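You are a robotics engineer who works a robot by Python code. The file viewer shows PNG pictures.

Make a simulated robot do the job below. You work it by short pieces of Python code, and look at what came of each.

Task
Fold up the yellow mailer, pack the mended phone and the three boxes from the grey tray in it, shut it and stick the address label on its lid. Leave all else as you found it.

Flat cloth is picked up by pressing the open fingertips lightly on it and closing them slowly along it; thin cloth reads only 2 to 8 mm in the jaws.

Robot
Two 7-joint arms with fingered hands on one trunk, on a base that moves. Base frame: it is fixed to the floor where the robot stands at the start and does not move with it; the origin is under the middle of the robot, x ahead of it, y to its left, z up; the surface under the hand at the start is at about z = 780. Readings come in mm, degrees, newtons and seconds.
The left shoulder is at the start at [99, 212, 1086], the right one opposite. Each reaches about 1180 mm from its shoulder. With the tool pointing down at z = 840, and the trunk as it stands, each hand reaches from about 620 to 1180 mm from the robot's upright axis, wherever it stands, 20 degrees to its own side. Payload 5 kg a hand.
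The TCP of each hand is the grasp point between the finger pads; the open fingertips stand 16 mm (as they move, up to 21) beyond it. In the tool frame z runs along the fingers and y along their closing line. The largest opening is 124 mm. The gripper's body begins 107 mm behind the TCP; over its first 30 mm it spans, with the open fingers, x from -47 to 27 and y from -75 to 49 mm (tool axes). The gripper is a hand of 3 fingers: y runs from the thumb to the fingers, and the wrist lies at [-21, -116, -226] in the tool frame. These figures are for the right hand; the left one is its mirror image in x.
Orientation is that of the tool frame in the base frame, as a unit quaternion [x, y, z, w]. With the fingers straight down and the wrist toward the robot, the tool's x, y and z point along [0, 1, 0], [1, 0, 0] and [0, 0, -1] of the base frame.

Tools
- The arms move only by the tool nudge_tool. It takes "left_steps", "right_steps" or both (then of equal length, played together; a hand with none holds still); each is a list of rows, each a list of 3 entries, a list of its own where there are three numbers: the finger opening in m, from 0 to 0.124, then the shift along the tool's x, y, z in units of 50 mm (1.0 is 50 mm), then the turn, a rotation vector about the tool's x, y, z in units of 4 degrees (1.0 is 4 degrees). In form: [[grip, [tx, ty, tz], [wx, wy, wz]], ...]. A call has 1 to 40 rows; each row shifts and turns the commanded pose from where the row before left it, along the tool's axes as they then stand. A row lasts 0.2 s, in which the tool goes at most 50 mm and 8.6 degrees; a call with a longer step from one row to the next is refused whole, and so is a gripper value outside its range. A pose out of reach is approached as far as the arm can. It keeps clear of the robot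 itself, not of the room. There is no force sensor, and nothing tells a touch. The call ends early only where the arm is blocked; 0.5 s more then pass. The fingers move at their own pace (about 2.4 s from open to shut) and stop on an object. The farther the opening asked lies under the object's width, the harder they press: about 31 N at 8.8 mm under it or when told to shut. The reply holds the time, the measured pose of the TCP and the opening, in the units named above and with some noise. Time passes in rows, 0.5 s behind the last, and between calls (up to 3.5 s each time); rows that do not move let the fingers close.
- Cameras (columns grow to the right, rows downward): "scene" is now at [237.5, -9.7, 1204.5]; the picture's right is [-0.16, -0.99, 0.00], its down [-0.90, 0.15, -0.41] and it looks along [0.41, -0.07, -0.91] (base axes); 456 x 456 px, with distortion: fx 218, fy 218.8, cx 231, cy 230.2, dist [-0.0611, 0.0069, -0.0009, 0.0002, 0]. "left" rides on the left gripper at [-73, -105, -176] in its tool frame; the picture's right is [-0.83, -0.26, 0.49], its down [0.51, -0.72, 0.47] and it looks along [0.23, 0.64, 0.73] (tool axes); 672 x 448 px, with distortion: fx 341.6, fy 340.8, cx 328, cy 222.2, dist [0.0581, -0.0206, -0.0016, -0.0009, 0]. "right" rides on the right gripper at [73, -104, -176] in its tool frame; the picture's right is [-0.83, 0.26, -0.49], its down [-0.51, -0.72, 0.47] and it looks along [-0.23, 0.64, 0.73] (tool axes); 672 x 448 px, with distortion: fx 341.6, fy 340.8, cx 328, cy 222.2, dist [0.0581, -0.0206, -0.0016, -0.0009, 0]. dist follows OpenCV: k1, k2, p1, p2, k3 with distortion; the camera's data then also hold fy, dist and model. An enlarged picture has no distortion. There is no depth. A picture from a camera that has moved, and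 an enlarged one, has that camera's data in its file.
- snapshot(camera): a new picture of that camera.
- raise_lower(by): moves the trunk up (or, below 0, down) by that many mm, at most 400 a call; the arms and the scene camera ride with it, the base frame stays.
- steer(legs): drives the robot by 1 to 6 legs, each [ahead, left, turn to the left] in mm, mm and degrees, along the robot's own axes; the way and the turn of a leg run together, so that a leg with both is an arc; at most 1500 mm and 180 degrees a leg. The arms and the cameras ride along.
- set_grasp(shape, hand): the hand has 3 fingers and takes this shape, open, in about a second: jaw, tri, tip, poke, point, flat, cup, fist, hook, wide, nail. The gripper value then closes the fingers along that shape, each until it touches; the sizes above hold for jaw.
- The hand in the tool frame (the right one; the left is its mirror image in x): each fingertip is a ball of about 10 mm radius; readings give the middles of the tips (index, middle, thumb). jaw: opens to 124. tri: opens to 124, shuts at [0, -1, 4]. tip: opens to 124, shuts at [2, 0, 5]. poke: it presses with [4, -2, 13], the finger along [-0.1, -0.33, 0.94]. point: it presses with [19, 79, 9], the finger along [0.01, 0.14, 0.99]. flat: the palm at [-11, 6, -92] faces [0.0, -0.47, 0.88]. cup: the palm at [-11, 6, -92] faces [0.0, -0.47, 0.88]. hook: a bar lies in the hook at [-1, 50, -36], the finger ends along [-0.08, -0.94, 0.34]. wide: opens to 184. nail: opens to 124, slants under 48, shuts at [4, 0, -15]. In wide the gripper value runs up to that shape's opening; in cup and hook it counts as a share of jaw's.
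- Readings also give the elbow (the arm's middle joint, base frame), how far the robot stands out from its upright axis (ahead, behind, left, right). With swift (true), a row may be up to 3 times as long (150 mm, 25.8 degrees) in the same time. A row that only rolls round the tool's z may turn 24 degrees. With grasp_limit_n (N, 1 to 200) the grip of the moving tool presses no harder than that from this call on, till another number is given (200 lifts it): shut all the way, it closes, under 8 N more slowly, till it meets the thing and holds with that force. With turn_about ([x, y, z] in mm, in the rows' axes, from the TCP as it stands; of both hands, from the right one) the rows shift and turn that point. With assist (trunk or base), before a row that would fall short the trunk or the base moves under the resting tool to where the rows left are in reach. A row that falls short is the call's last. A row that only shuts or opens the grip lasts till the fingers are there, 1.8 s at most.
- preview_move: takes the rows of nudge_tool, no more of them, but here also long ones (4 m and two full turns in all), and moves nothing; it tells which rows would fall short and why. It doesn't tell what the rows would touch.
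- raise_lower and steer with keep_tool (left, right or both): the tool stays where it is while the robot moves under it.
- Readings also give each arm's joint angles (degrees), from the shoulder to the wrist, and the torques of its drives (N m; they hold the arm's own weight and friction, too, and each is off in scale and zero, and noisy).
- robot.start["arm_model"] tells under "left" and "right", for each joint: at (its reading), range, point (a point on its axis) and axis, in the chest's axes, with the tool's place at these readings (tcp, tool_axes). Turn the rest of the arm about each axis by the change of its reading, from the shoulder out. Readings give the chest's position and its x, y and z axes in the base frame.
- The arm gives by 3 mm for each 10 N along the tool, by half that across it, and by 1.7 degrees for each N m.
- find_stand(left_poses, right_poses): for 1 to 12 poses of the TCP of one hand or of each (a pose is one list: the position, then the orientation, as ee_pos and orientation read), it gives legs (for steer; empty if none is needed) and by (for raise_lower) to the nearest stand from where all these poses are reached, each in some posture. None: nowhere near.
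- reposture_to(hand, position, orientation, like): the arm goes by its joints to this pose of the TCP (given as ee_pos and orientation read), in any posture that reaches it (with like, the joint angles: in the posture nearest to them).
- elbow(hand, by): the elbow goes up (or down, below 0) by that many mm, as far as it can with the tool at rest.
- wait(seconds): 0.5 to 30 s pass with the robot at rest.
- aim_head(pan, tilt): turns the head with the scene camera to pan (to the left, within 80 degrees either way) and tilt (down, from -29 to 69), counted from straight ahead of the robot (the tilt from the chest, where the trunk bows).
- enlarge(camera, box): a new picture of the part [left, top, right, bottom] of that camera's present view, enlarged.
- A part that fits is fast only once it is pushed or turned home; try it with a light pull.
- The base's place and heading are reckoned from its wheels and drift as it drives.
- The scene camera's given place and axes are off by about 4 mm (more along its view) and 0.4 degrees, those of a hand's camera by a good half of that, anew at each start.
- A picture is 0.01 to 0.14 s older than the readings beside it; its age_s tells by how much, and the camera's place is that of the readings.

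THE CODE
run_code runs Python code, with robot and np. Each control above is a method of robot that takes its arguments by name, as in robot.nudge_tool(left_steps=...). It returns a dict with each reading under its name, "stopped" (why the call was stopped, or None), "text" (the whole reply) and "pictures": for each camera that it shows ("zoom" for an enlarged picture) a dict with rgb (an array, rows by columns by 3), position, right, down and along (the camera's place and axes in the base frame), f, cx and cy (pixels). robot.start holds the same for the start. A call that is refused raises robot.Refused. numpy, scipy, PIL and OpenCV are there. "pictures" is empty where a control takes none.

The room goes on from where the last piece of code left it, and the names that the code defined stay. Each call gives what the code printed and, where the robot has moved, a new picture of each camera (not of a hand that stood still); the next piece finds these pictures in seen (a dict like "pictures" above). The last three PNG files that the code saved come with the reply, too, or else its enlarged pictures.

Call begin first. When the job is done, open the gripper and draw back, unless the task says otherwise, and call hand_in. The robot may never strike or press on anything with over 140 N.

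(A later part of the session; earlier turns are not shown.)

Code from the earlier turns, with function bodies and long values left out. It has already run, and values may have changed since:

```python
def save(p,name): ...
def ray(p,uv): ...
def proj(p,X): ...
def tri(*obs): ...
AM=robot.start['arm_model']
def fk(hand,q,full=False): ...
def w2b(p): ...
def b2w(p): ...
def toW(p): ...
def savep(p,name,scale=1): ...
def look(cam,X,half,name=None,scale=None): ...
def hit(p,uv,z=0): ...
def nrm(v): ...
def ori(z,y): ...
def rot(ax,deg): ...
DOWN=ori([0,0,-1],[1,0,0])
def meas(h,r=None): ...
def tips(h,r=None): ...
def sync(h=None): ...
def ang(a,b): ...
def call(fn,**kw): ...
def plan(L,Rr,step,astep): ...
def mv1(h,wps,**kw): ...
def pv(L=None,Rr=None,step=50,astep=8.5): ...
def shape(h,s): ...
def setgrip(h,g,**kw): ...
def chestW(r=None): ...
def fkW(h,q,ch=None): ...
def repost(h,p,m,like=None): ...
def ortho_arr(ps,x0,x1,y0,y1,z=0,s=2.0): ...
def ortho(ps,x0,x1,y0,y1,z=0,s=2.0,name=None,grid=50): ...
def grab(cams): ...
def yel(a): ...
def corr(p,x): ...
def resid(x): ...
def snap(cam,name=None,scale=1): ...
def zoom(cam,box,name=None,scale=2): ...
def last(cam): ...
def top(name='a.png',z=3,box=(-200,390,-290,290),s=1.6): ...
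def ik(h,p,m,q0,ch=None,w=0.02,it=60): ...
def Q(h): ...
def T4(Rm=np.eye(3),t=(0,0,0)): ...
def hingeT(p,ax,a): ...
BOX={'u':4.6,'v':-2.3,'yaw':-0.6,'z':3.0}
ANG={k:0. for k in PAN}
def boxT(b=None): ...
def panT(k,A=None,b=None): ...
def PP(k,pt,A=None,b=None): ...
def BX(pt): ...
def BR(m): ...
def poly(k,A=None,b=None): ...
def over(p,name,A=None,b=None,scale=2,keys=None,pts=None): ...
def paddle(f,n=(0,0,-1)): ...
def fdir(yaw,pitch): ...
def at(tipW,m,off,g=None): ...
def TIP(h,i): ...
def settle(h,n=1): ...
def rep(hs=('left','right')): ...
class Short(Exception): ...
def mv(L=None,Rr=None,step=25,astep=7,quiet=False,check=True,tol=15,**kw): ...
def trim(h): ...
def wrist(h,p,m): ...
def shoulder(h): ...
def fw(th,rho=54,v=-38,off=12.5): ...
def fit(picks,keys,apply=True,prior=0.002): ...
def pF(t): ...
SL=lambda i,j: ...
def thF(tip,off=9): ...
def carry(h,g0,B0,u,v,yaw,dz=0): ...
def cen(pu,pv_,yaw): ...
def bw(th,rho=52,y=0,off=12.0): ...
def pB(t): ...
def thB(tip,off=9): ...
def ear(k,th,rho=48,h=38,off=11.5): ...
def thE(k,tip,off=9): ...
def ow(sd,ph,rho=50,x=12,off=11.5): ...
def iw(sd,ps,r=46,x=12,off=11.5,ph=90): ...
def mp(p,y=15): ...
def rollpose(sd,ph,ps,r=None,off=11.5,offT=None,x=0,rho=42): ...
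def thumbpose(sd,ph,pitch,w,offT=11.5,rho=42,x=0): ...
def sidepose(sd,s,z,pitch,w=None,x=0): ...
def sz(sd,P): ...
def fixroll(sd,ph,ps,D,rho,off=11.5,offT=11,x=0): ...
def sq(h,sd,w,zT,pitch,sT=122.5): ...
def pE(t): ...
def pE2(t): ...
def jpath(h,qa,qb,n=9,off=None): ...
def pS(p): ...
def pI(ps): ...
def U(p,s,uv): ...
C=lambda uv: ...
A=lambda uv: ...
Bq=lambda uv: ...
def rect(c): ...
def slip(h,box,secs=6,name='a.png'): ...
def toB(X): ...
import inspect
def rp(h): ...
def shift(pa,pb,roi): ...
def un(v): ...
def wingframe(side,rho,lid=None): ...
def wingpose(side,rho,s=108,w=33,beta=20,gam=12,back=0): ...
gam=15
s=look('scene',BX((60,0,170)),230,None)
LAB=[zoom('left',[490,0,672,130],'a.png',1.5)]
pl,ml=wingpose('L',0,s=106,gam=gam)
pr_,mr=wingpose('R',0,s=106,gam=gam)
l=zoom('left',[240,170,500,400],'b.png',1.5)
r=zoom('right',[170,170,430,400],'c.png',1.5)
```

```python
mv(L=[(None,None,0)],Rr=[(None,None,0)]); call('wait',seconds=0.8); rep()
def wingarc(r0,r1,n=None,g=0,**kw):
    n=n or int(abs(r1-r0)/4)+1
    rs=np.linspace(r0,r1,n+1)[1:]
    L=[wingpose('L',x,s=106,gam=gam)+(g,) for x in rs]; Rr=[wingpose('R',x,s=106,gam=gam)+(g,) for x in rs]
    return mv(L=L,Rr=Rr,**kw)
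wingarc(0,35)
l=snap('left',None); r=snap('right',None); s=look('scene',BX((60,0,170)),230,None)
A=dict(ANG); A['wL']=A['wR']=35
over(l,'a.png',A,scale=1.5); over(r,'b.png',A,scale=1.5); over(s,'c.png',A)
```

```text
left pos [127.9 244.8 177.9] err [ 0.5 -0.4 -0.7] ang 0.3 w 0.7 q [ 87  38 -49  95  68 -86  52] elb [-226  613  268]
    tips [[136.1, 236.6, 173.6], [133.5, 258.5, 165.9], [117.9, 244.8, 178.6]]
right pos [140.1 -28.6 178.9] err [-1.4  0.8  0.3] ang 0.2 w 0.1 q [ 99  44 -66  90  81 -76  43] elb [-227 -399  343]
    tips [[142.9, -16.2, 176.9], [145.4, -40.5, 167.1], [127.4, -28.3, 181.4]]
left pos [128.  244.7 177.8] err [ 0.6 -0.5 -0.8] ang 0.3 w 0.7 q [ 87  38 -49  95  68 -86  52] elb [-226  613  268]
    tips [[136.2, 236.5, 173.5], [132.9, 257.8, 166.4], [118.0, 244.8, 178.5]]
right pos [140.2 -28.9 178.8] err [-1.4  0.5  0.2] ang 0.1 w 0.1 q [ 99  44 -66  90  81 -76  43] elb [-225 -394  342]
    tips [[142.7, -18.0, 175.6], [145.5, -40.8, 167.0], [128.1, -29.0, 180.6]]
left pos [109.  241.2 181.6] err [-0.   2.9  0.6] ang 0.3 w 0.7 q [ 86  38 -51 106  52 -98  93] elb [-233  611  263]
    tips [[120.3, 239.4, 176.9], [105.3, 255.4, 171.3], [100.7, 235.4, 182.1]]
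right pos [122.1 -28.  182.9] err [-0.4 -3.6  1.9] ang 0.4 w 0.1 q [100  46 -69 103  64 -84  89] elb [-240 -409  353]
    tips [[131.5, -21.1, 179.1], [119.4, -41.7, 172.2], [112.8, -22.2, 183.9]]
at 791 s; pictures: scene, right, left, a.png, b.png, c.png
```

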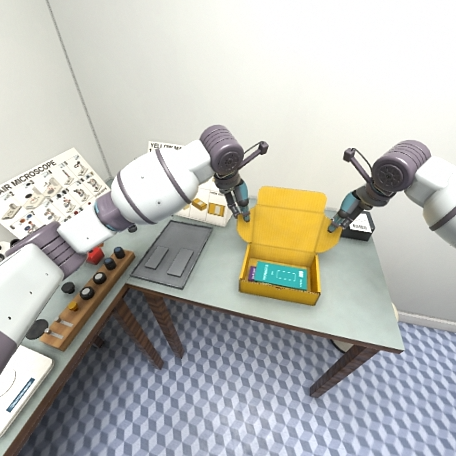

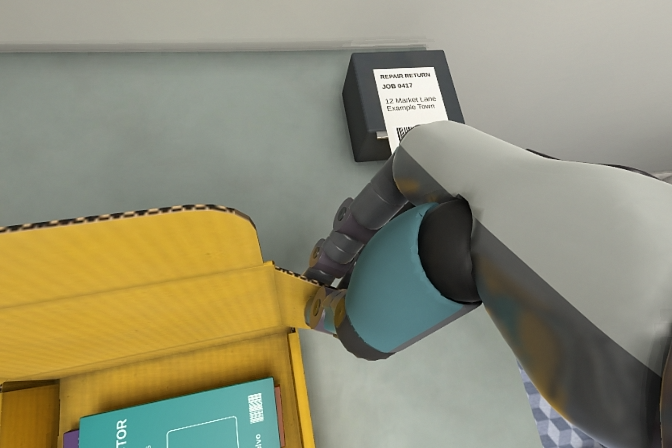

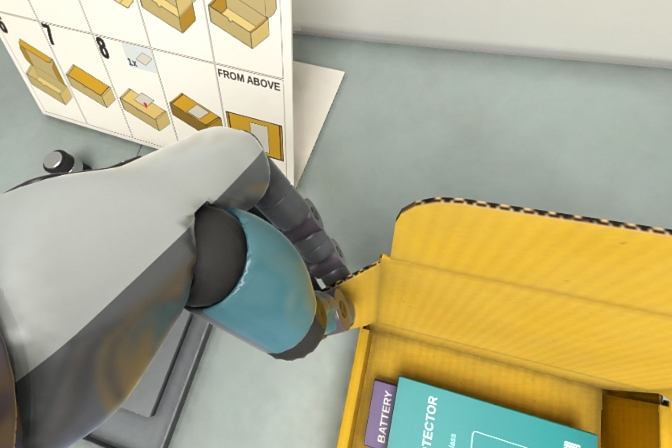

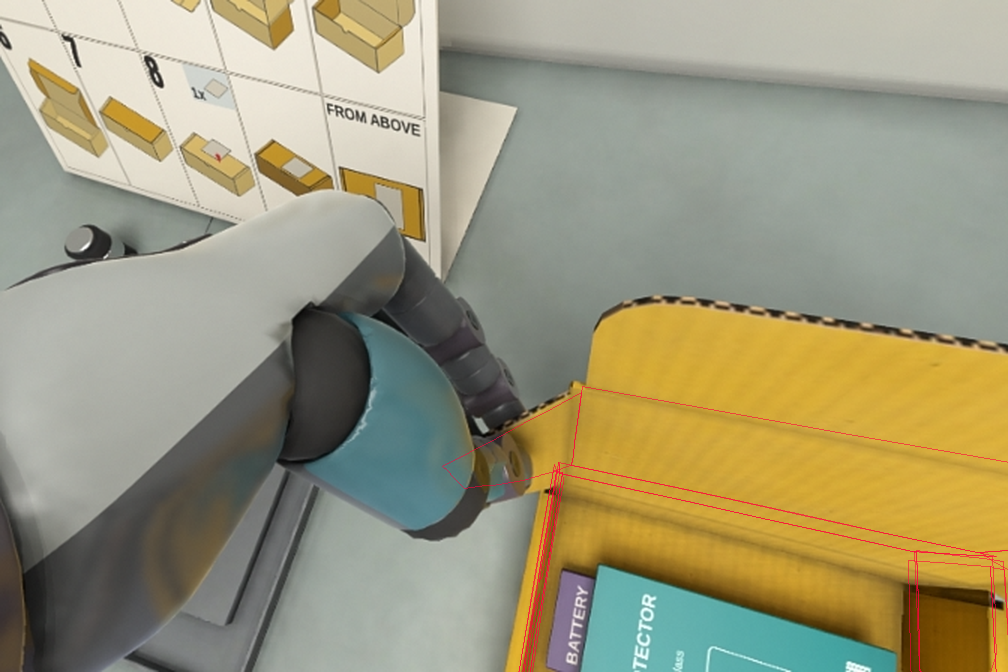

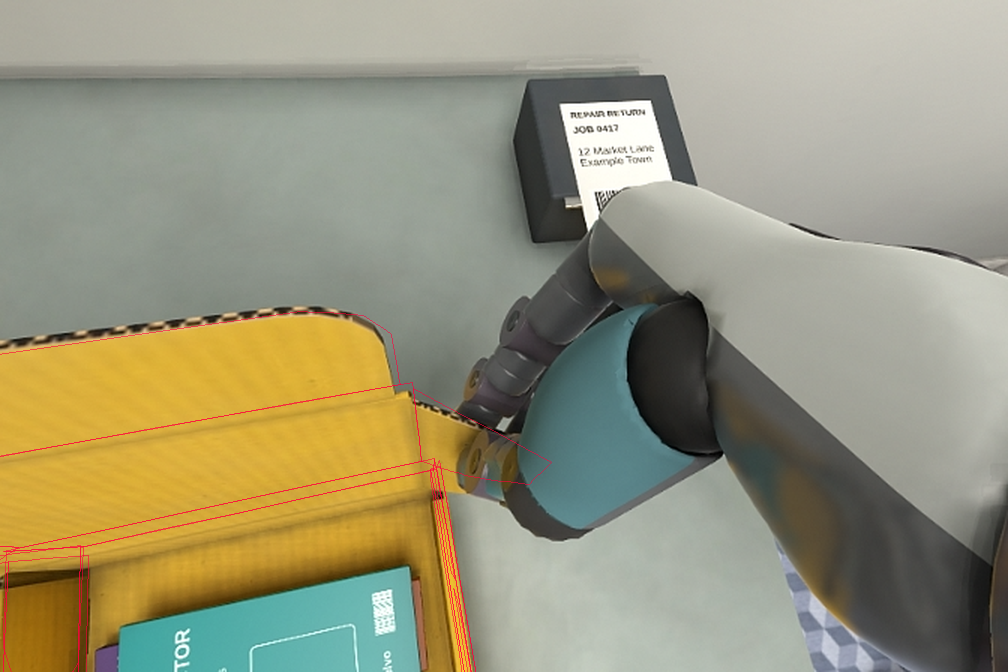

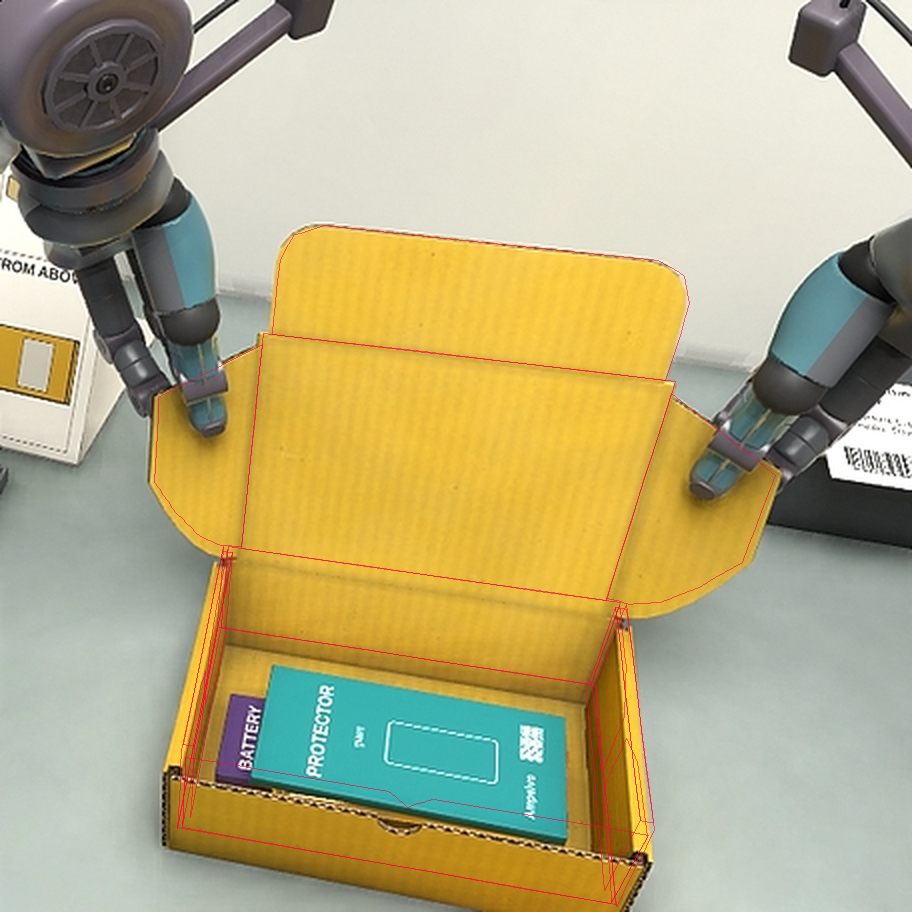

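```python
LAB.append(zoom('right',[330,30,490,170],None,1.5))
wingarc(35,60)
l=snap('left',None); r=snap('right',None); s=look('scene',BX((40,0,170)),260,None)
A=dict(ANG); A['wL']=A['wR']=60
over(l,'a.png',A,scale=1.5); over(r,'b.png',A,scale=1.5); over(s,'c.png',A)
```

```text
left pos [100.  229.3 182.2] err [-0.  2.  0.] ang 0.6 w 0.8 q [  90   35  -58  108   48 -110  122] elb [-206  586  278]
    tips [[110.9, 232.8, 177.5], [90.4, 241.2, 172.6], [95.0, 220.6, 182.3]]
right pos [112.  -16.3 184.6] err [-0.4 -1.9  2.4] ang 0.5 w 0.1 q [101  43 -71 107  57 -97 118] elb [-218 -387  351]
    tips [[123.2, -14.6, 180.5], [103.7, -28.2, 174.7], [106.0, -7.0, 185.1]]
at 793 s; pictures: scene, right, left, a.png, b.png, c.png
```

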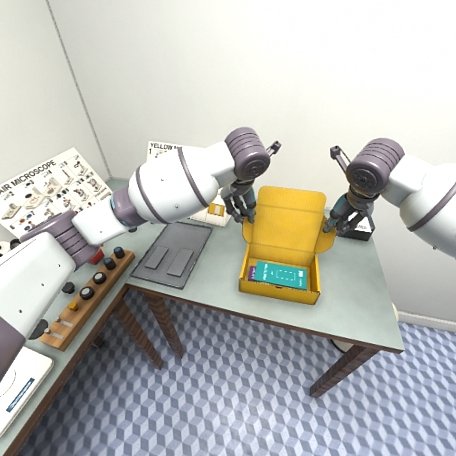

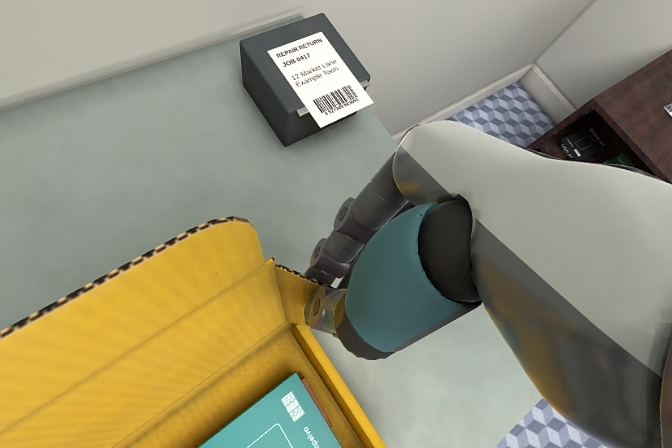

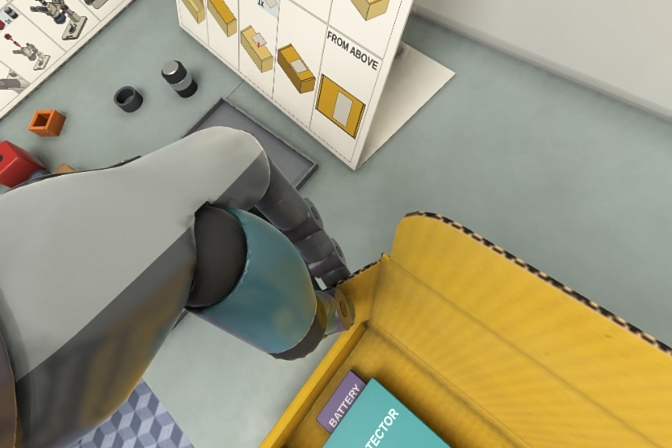

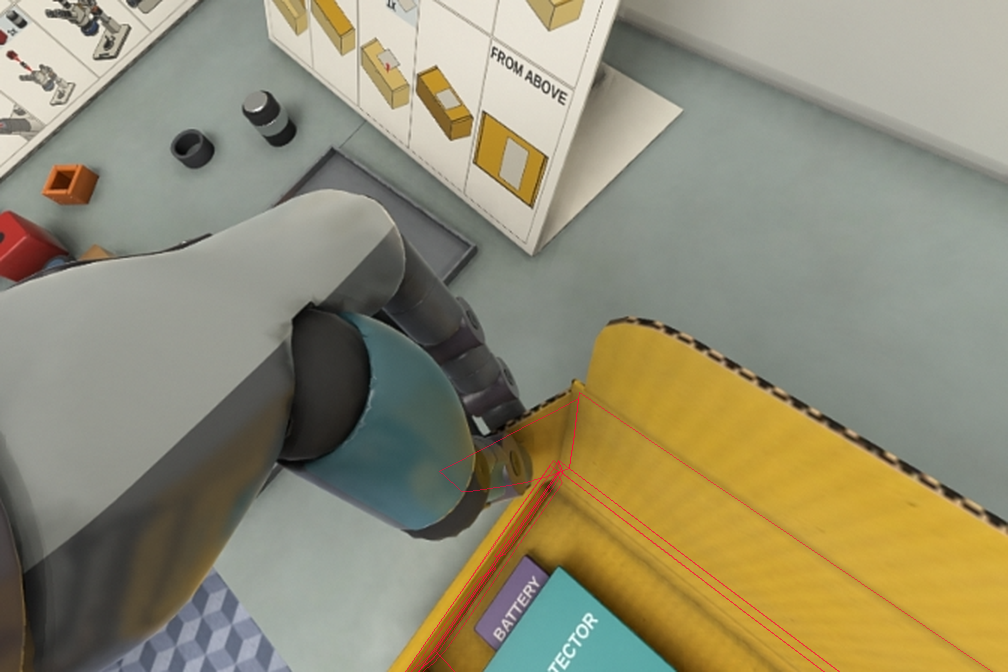

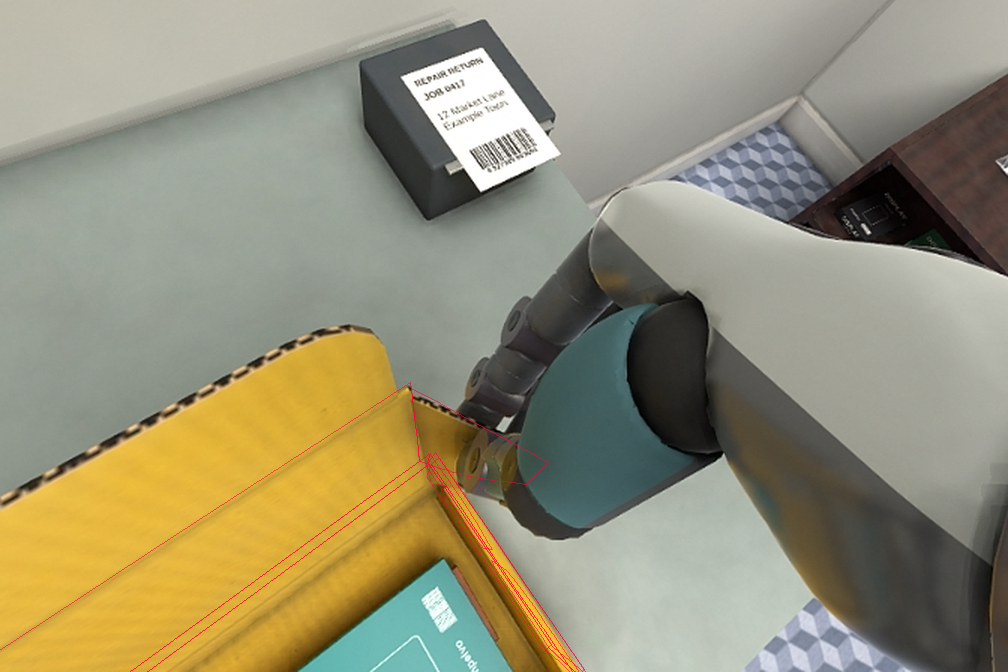

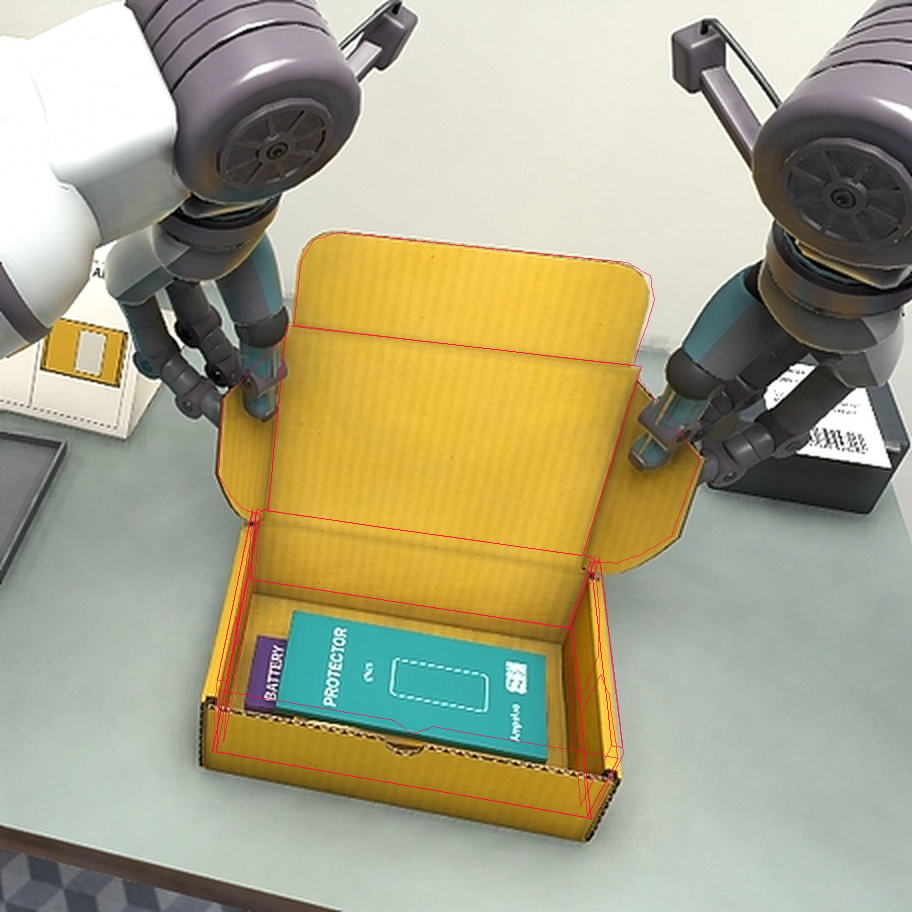

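```python
LAB.append(zoom('right',[225,5,435,150],'a.png',1.5))
print(AM['left']['range'])
for r0,r1 in [(60,70),(70,76),(76,82)]:
    try:
        wingarc(r0,r1); rho_now=r1
    except Short as e:
        print(e); break
s=look('scene',BX((40,0,170)),300,'c.png')
```

```text
[[-66.0, 170.0], [-23.0, 147.0], [-147.0, 147.0], [2.0, 144.0], [-164.0, 164.0], [-115.0, 115.0], [-172.0, 172.0]]
left pos [ 98.5 225.1 183.2] err [0.7 3.1 0.7] ang 0.9 w 0.8 q [  94   34  -64  107   50 -113  134] elb [-192  578  299]
    tips [[108.6, 230.5, 178.6], [87.0, 235.3, 174.0], [95.1, 215.6, 183.1]]
right pos [109.7  -9.9 184.2] err [ 0.  -0.6  1.7] ang 0.5 w 0.1 q [ 101   40  -71  107   56 -103  129] elb [-207 -372  348]
    tips [[119.4, -9.6, 179.4], [100.9, -20.8, 174.6], [106.1, 0.8, 184.5]]
left pos [ 96.2 221.3 183.1] err [-0.8  2.7  0.5] ang 0.7 w 1.3 q [  97   33  -67  106   52 -115  142] elb [-182  569  317]
    tips [[103.0, 226.7, 179.3], [83.8, 230.5, 173.9], [93.8, 211.6, 182.8]]
right pos [106.2  -8.2 184.2] err [-2.3 -2.2  1.6] ang 0.6 w 0.1 q [ 102   39  -73  106   56 -106  136] elb [-198 -360  356]
    tips [[115.9, -9.1, 179.5], [96.3, -18.3, 174.8], [103.0, 2.8, 183.8]]
left pos [ 97.1 216.7 182.9] err [0.5 1.5 0.2] ang 0.6 w 1.2 q [ 100   33  -71  105   55 -115  149] elb [-173  565  333]
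    tips [[103.2, 222.7, 179.1], [83.3, 223.3, 173.8], [95.2, 206.3, 183.8]]
right pos [105.3  -3.6 184.5] err [-2.4 -0.9  1.8] ang 0.6 w 0.1 q [ 105   38  -77  106   59 -108  143] elb [-187 -354  369]
    tips [[114.8, -5.5, 179.7], [93.5, -12.4, 175.2], [103.3, 7.7, 184.0]]
at 795 s; pictures: scene, right, left, a.png, c.png
```

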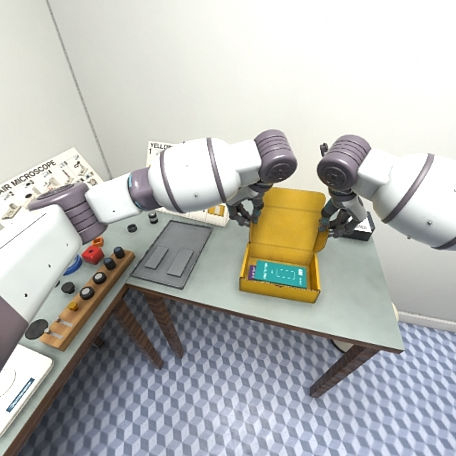

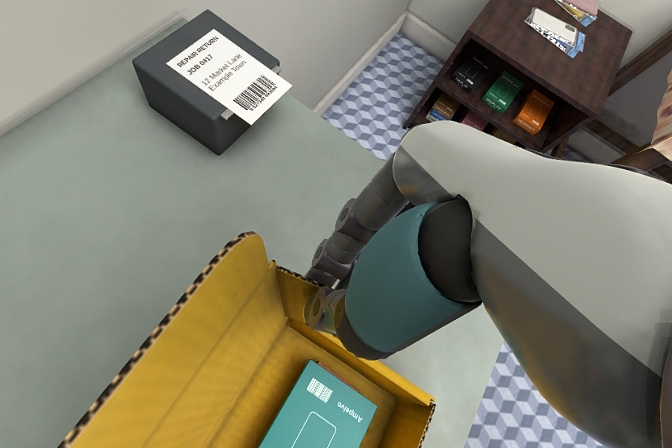

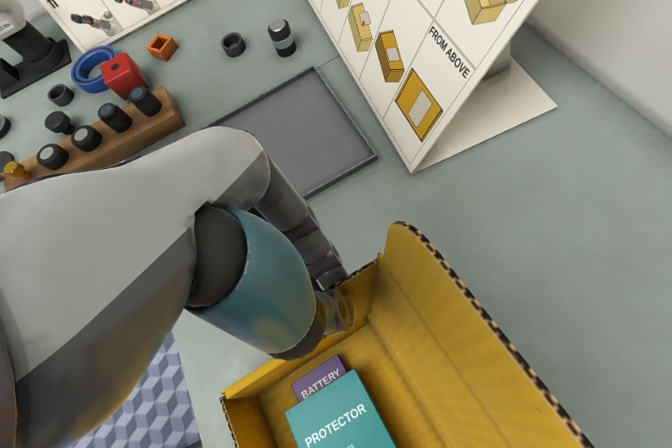

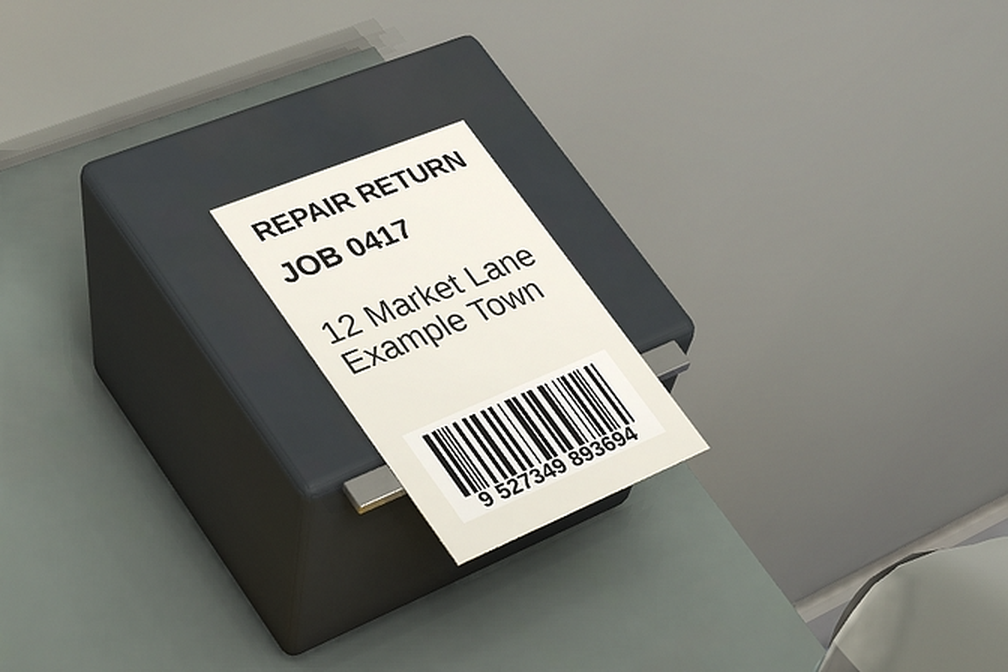

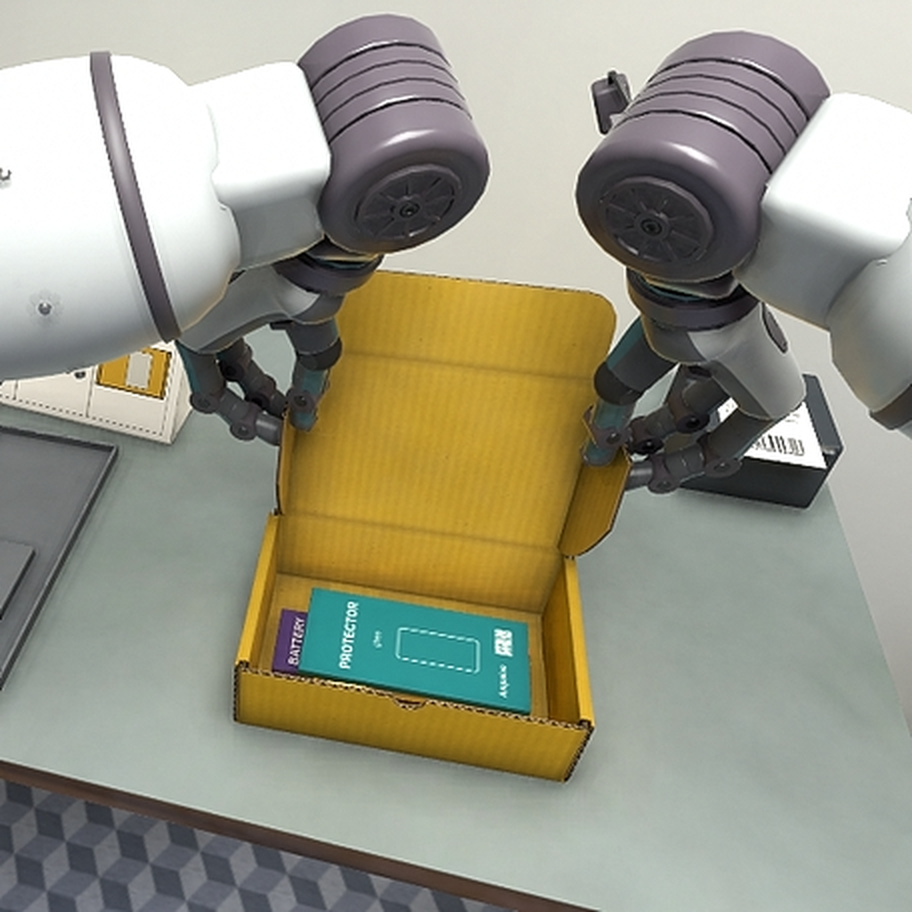

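```python
LAB.append(zoom('right',[110,0,335,160],None,1.5))
wingarc(82,52)
mv(L=[(None,None,36)],Rr=[(None,None,36)]); call('wait',seconds=0.6)
pl,ml=wingpose('L',52,s=106,gam=gam,back=55); pr_,mr=wingpose('R',52,s=106,gam=gam,back=55)
mv(L=[(pl,ml,36)],Rr=[(pr_,mr,36)],step=12)
pl2,ml2=wingpose('L',15,s=106,gam=gam,back=55); pr2,mr2=wingpose('R',15,s=106,gam=gam,back=55)
mv(L=[(pl2+[-25,20,15],ml2,36)],Rr=[(pr2+[-25,-20,15],mr2,36)],step=12)
l=snap('left',None); r=snap('right',None); s=look('scene',BX((20,0,140)),230,None)
A=dict(ANG); A['wL']=A['wR']=50
BOX.update(u=28,v=105)
over(l,'a.png',A,scale=1.5); over(r,'b.png',A,scale=1.5); over(s,'c.png',A)
```

```text
left pos [103.2 234.4 179.8] err [ 0.9  3.2 -2. ] ang 0.8 w 0.8 q [102  42 -74 108  58 -96 120] elb [-208  626  361]
    tips [[117.6, 233.0, 176.8], [95.9, 245.7, 169.9], [98.0, 225.6, 181.0]]
right pos [115.5 -20.6 183.1] err [ 0.4 -2.5  1.3] ang 0.5 w 0.1 q [104  45 -76 106  61 -90 111] elb [-231 -402  377]
    tips [[125.9, -18.1, 178.7], [108.3, -32.3, 173.5], [108.6, -11.0, 183.7]]
left pos [102.4 231.2 181.8] err [ 0.1 -0.  -0. ] ang 0.4 w 35.4 q [102  42 -74 108  58 -95 120] elb [-208  626  361]
    tips [[124.9, 244.2, 170.6], [105.2, 257.6, 165.6], [85.4, 208.9, 187.6]]
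right pos [113.9 -17.  184.1] err [-1.2  1.1  2.3] ang 0.2 w 34.7 q [104  45 -76 106  61 -89 111] elb [-224 -402  376]
    tips [[137.9, -28.4, 172.3], [119.8, -43.9, 166.8], [94.1, 3.9, 191.2]]
left pos [ 94.6 242.7 233.8] err [ 1.   0.4 -1.2] ang 0.3 w 35.6 q [106  43 -72 110  63 -99 120] elb [-210  636  384]
    tips [[117.0, 255.8, 222.6], [97.4, 269.1, 217.6], [77.6, 220.4, 239.6]]
right pos [107.4 -28.9 235.9] err [-0.1  1.2  0.9] ang 0.2 w 34.7 q [108  47 -74 108  65 -93 110] elb [-227 -412  401]
    tips [[131.4, -40.3, 224.1], [113.3, -55.7, 218.6], [87.6, -8.0, 243.0]]
left pos [ 95.  281.2 247. ] err [ 0.2 -0.7  0.5] ang 0.5 w 35.6 q [104  50 -68 104  76 -82  74] elb [-252  683  383]
    tips [[120.6, 277.4, 235.4], [113.3, 298.5, 228.0], [68.3, 273.9, 254.1]]
right pos [110.7 -66.3 248.9] err [0.1 0.4 2.4] ang 0.4 w 34.7 q [106  52 -70 100  80 -79  63] elb [-262 -445  393]
    tips [[136.5, -60.4, 236.8], [131.0, -83.0, 229.7], [82.6, -61.9, 257.1]]
at 803 s; pictures: scene, right, left, a.png, b.png, c.png
```

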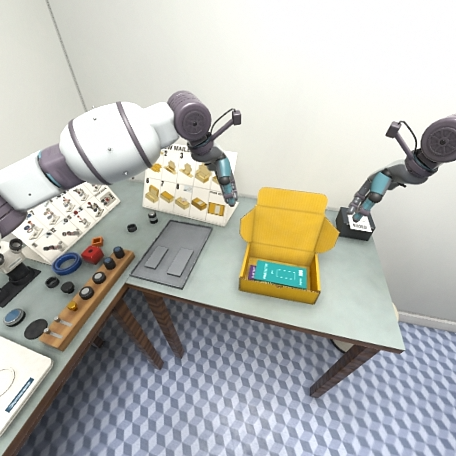

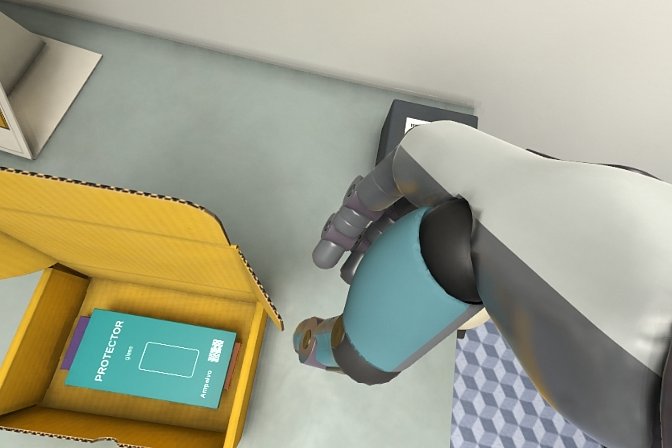

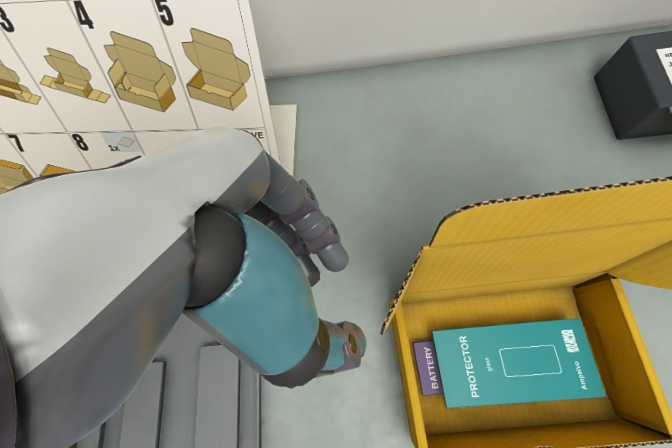

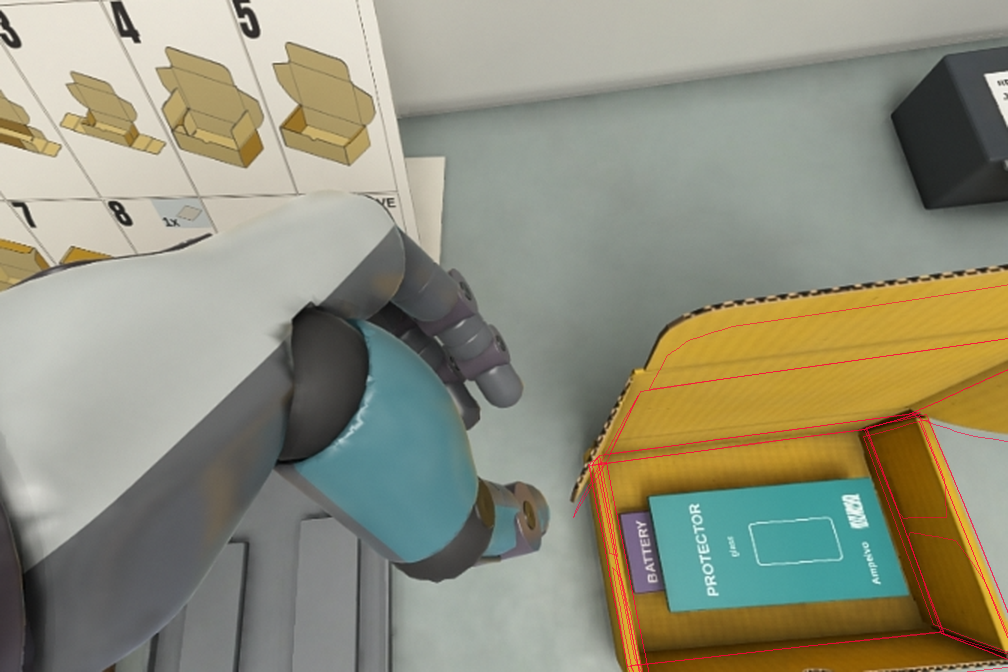

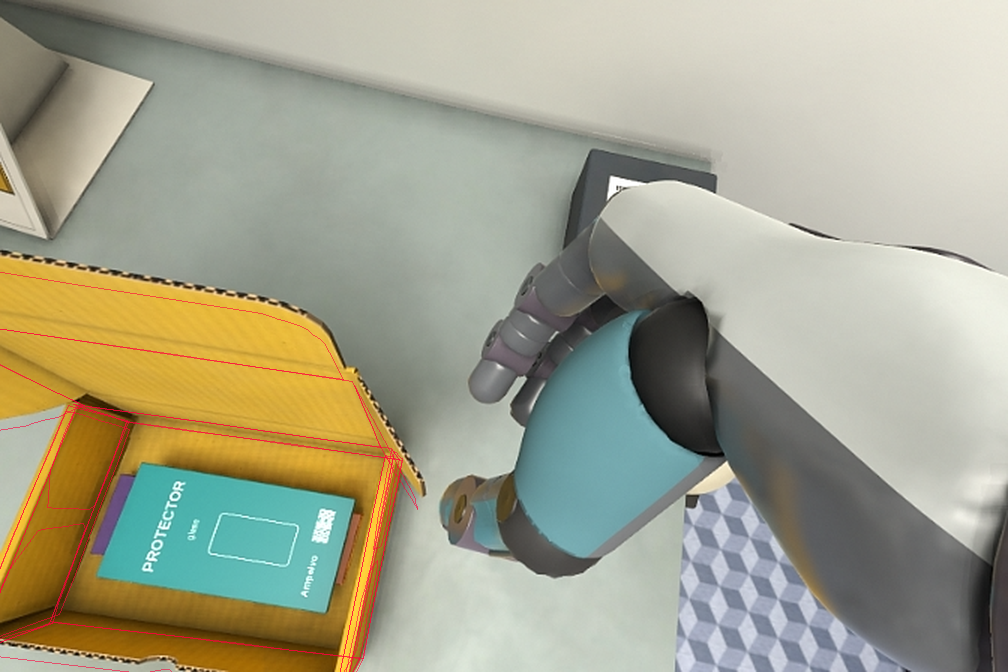

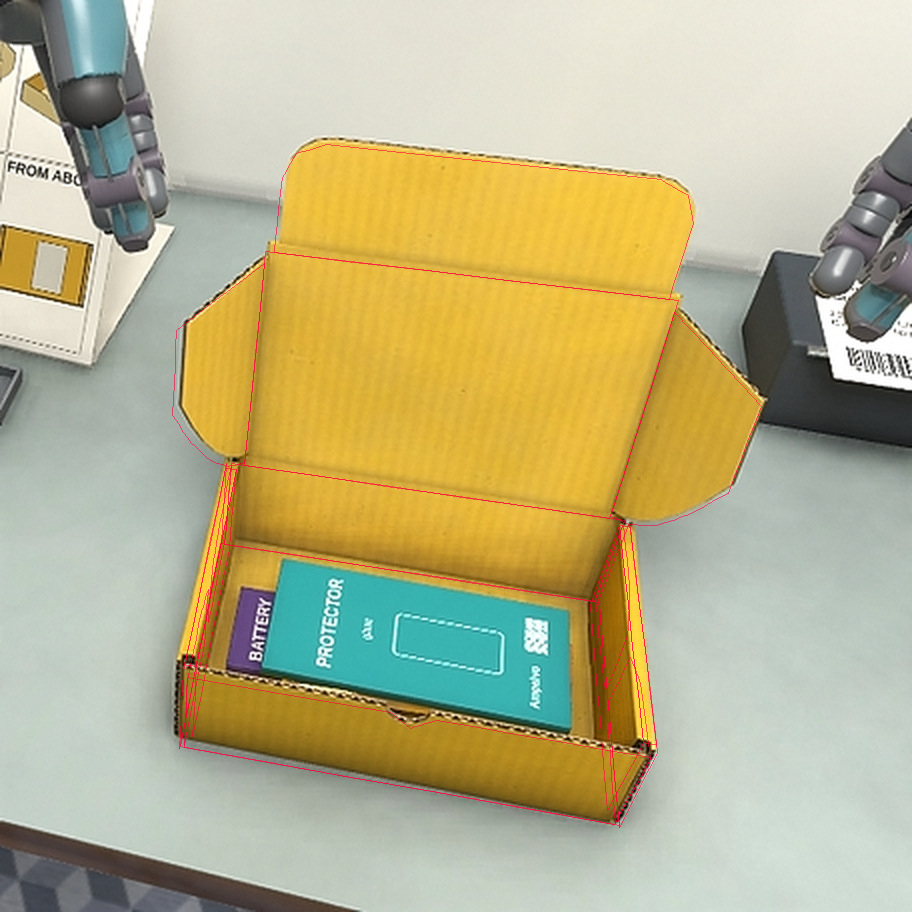

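```python
ANG['wL']=ANG['wR']=50
fit([(s,2,'F',(-143,11),(388,706)),(s,2,'F',(-143,-11),(432,714)),(s,2,'oL',(-75.5,115),(177,735)),(s,2,'oR',(-75.5,-115),(617,822)),
     (s,2,'lid',(287,104.5),(267,244)),(s,2,'lid',(287,-104.5),(681,297)),(s,2,'wL',(260,164.5),(187,322)),(s,2,'wR',(260,-164.5),(765,402)),
     (l,1.5,'lid',(287,104.5),(637,371)),(l,1.5,'wL',(260,164.5),(573,500)),(r,1.5,'lid',(287,-104.5),(352,370)),(r,1.5,'wR',(260,-164.5),(424,494)),
     (r,1.5,'F',(-143,11),(142,658)),(r,1.5,'F',(-143,-11),(180,664))],['u','v','yaw','lid','wL','wR'])
over(l,'a.png',scale=1.5); over(r,'b.png',scale=1.5); over(s,'c.png')
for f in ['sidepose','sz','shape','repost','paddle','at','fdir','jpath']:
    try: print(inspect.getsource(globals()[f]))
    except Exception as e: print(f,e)
```

```text
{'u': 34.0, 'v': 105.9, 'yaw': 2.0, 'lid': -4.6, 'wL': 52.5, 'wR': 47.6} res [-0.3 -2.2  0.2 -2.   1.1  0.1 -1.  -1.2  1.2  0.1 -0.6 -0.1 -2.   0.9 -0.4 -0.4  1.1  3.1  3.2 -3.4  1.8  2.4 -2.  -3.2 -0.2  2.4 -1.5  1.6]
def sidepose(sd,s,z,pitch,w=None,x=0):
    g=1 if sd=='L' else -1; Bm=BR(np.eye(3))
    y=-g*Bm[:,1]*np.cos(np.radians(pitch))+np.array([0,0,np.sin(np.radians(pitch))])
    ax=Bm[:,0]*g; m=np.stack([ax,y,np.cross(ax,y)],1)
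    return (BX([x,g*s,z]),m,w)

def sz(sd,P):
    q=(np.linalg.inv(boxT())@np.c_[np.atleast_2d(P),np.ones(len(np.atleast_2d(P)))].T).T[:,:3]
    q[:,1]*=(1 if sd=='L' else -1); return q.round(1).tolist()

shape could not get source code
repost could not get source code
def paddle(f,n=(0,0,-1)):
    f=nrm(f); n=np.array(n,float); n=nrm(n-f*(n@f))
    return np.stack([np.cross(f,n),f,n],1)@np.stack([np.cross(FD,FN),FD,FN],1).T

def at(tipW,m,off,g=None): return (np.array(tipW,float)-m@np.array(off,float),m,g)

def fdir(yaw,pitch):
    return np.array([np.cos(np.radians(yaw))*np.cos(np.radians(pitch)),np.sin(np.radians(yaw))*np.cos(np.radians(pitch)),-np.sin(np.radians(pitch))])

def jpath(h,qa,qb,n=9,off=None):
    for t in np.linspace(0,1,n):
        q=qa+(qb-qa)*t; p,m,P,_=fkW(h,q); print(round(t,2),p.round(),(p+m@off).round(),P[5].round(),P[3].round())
at 803 s; pictures: a.png, b.png, c.png
```

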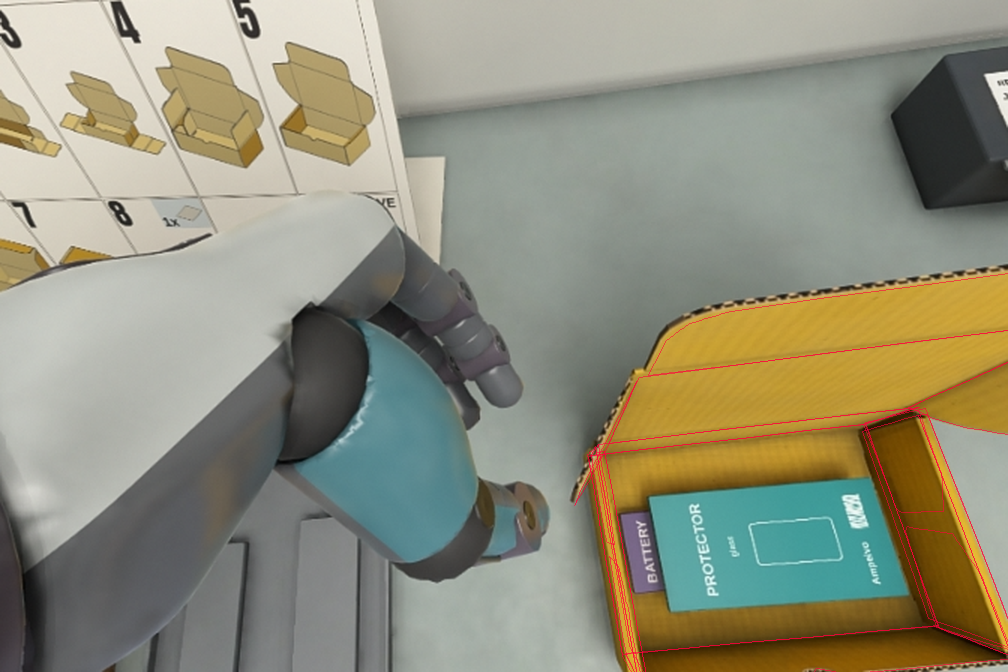

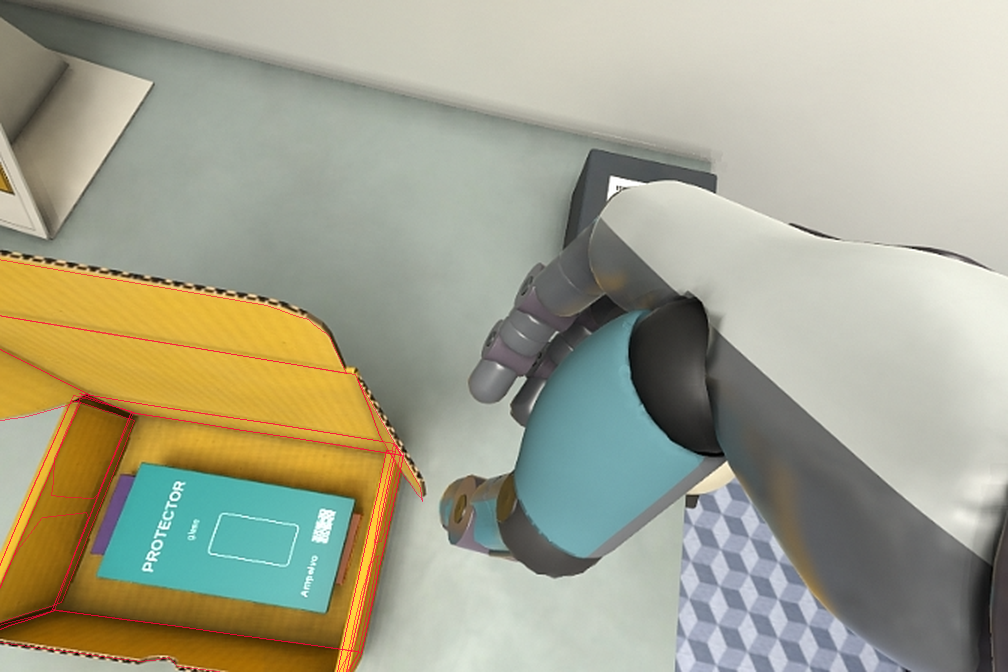

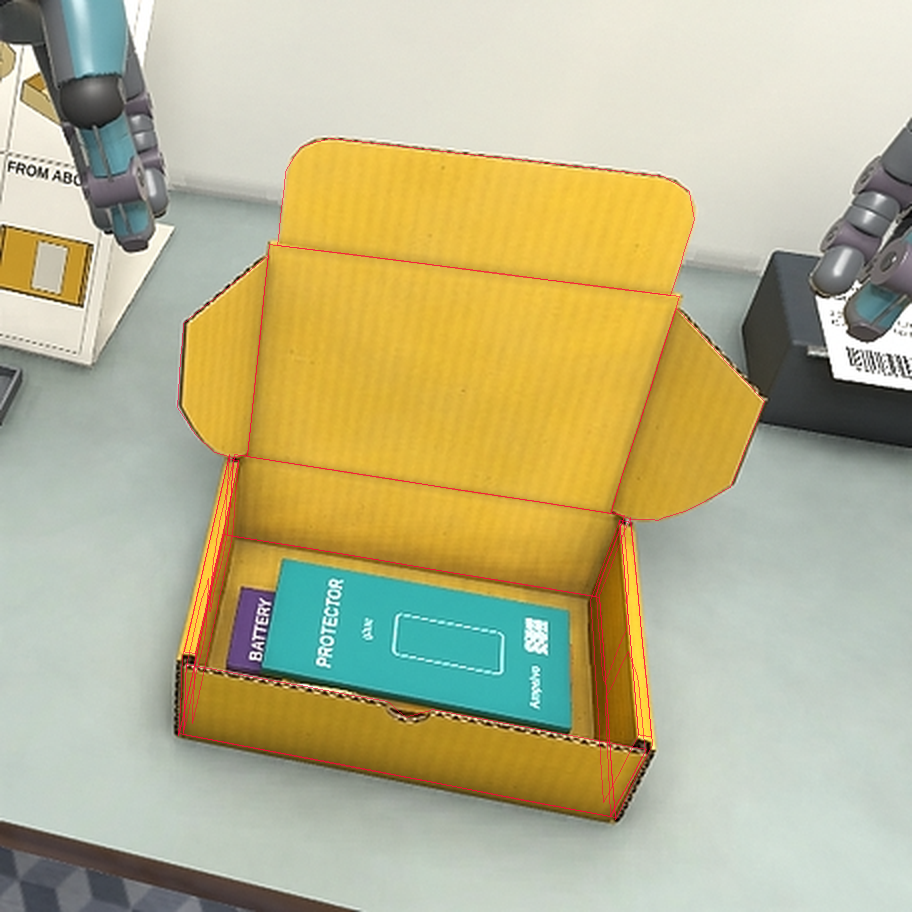

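```python
def tuckframe(th,lid=None,y=0):
    A=dict(ANG); A['tuck']=th
    if lid is not None: A['lid']=lid
    o=PP('tuck',(287,y),A); t=un(PP('tuck',(350,y),A)-o); e=un(PP('tuck',(287,y+10),A)-o)
    return o,t,np.cross(e,t)
def tuckpose(th,r=50,gam=0,back=0,y=-15,lid=None):
    o,t,n=tuckframe(th,lid,y)
    m=ori(-t,n)@rot('x',gam)
    return o+t*(r+back),m
print(tuckframe(0))
pR,mR=tuckpose(0,back=35,gam=3)
mL=BR(rot('z',-90)@DOWN); pL=BX((-35,111,56))
print(pR,pL)
# reach test for the fold
q=Q('right')
for th in [0,25,50,75,100]:
    p,m=tuckpose(th,gam=3+th*0.05); q,e=ik('right',p,m,q); print(th,p.round(),q.round(),round(e,1),wrist('right',p,m).round())
mv(L=[([20,290,230],rot('z',-45)@DOWN,40),(pL+[0,0,45],mL,40)],Rr=[([100,-40,330],mR,40),(pR,mR,40)],step=25)
trim('left'); trim('right')
l=snap('left',None); r=snap('right',None)
over(l,'a.png',scale=1.5); over(r,'b.png',scale=1.5)
```

```text
(array([128.28, 109.19, 216.07]), array([0.12, 0.  , 0.99]), array([ 0.99,  0.03, -0.12]))
[139.03  94.55 300.45] [ -4.87 215.65  60.47]
0 [135.  94. 266.] [115.  32. -79.  97.  65. -87.  62.] 0.0 [ 60.  70. 508.]
25 [113.  94. 264.] [111.  38. -81. 116.  38. -83.  76.] 0.0 [-53.  67. 455.]
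50 [ 95.  93. 253.] [104.  41. -87. 127.   4. -84.  87.] 0.0 [-134.   64.  361.]
75 [ 82.  93. 235.] [ 97.  41. -97. 126. -34. -87.  97.] 0.0 [-171.   62.  241.]
100 [ 79.  92. 213.] [  93.   37. -105.  114.  -65.  -94.  108.] 0.0 [-155.   63.  117.]
left pos [ -4.4 216.3 104.7] err [ 0.5  0.6 -0.8] ang 0.1 w 39.0 q [ 93  50 -72 108  96 -62 -37] elb [-266  679  315]
    tips [[-13.1, 187.1, 99.0], [12.7, 188.1, 100.1], [-5.5, 245.9, 100.9]]
right pos [141.   94.3 302. ] err [ 1.9 -0.2  1.6] ang 0.4 w 40.0 q [117  31 -77  96  67 -89  60] elb [-153 -303  451]
    tips [[168.6, 103.6, 292.0], [169.3, 79.7, 291.8], [110.2, 94.3, 304.5]]
left pos [ -4.8 216.  106.6] err [0.  0.3 1.1] ang 0.1 w 39.0 q [ 93  50 -72 108  96 -62 -37] elb [-266  679  315]
    tips [[-13.5, 186.8, 100.9], [12.3, 187.8, 102.0], [-5.9, 245.6, 102.8]]
right pos [136.8  95.6 299.8] err [-2.2  1.  -0.6] ang 0.4 w 40.0 q [117  31 -77  96  66 -89  60] elb [-154 -304  446]
    tips [[164.3, 105.1, 289.7], [165.3, 81.1, 289.7], [106.1, 95.2, 302.3]]
at 810 s; pictures: scene, right, left, a.png, b.png
```

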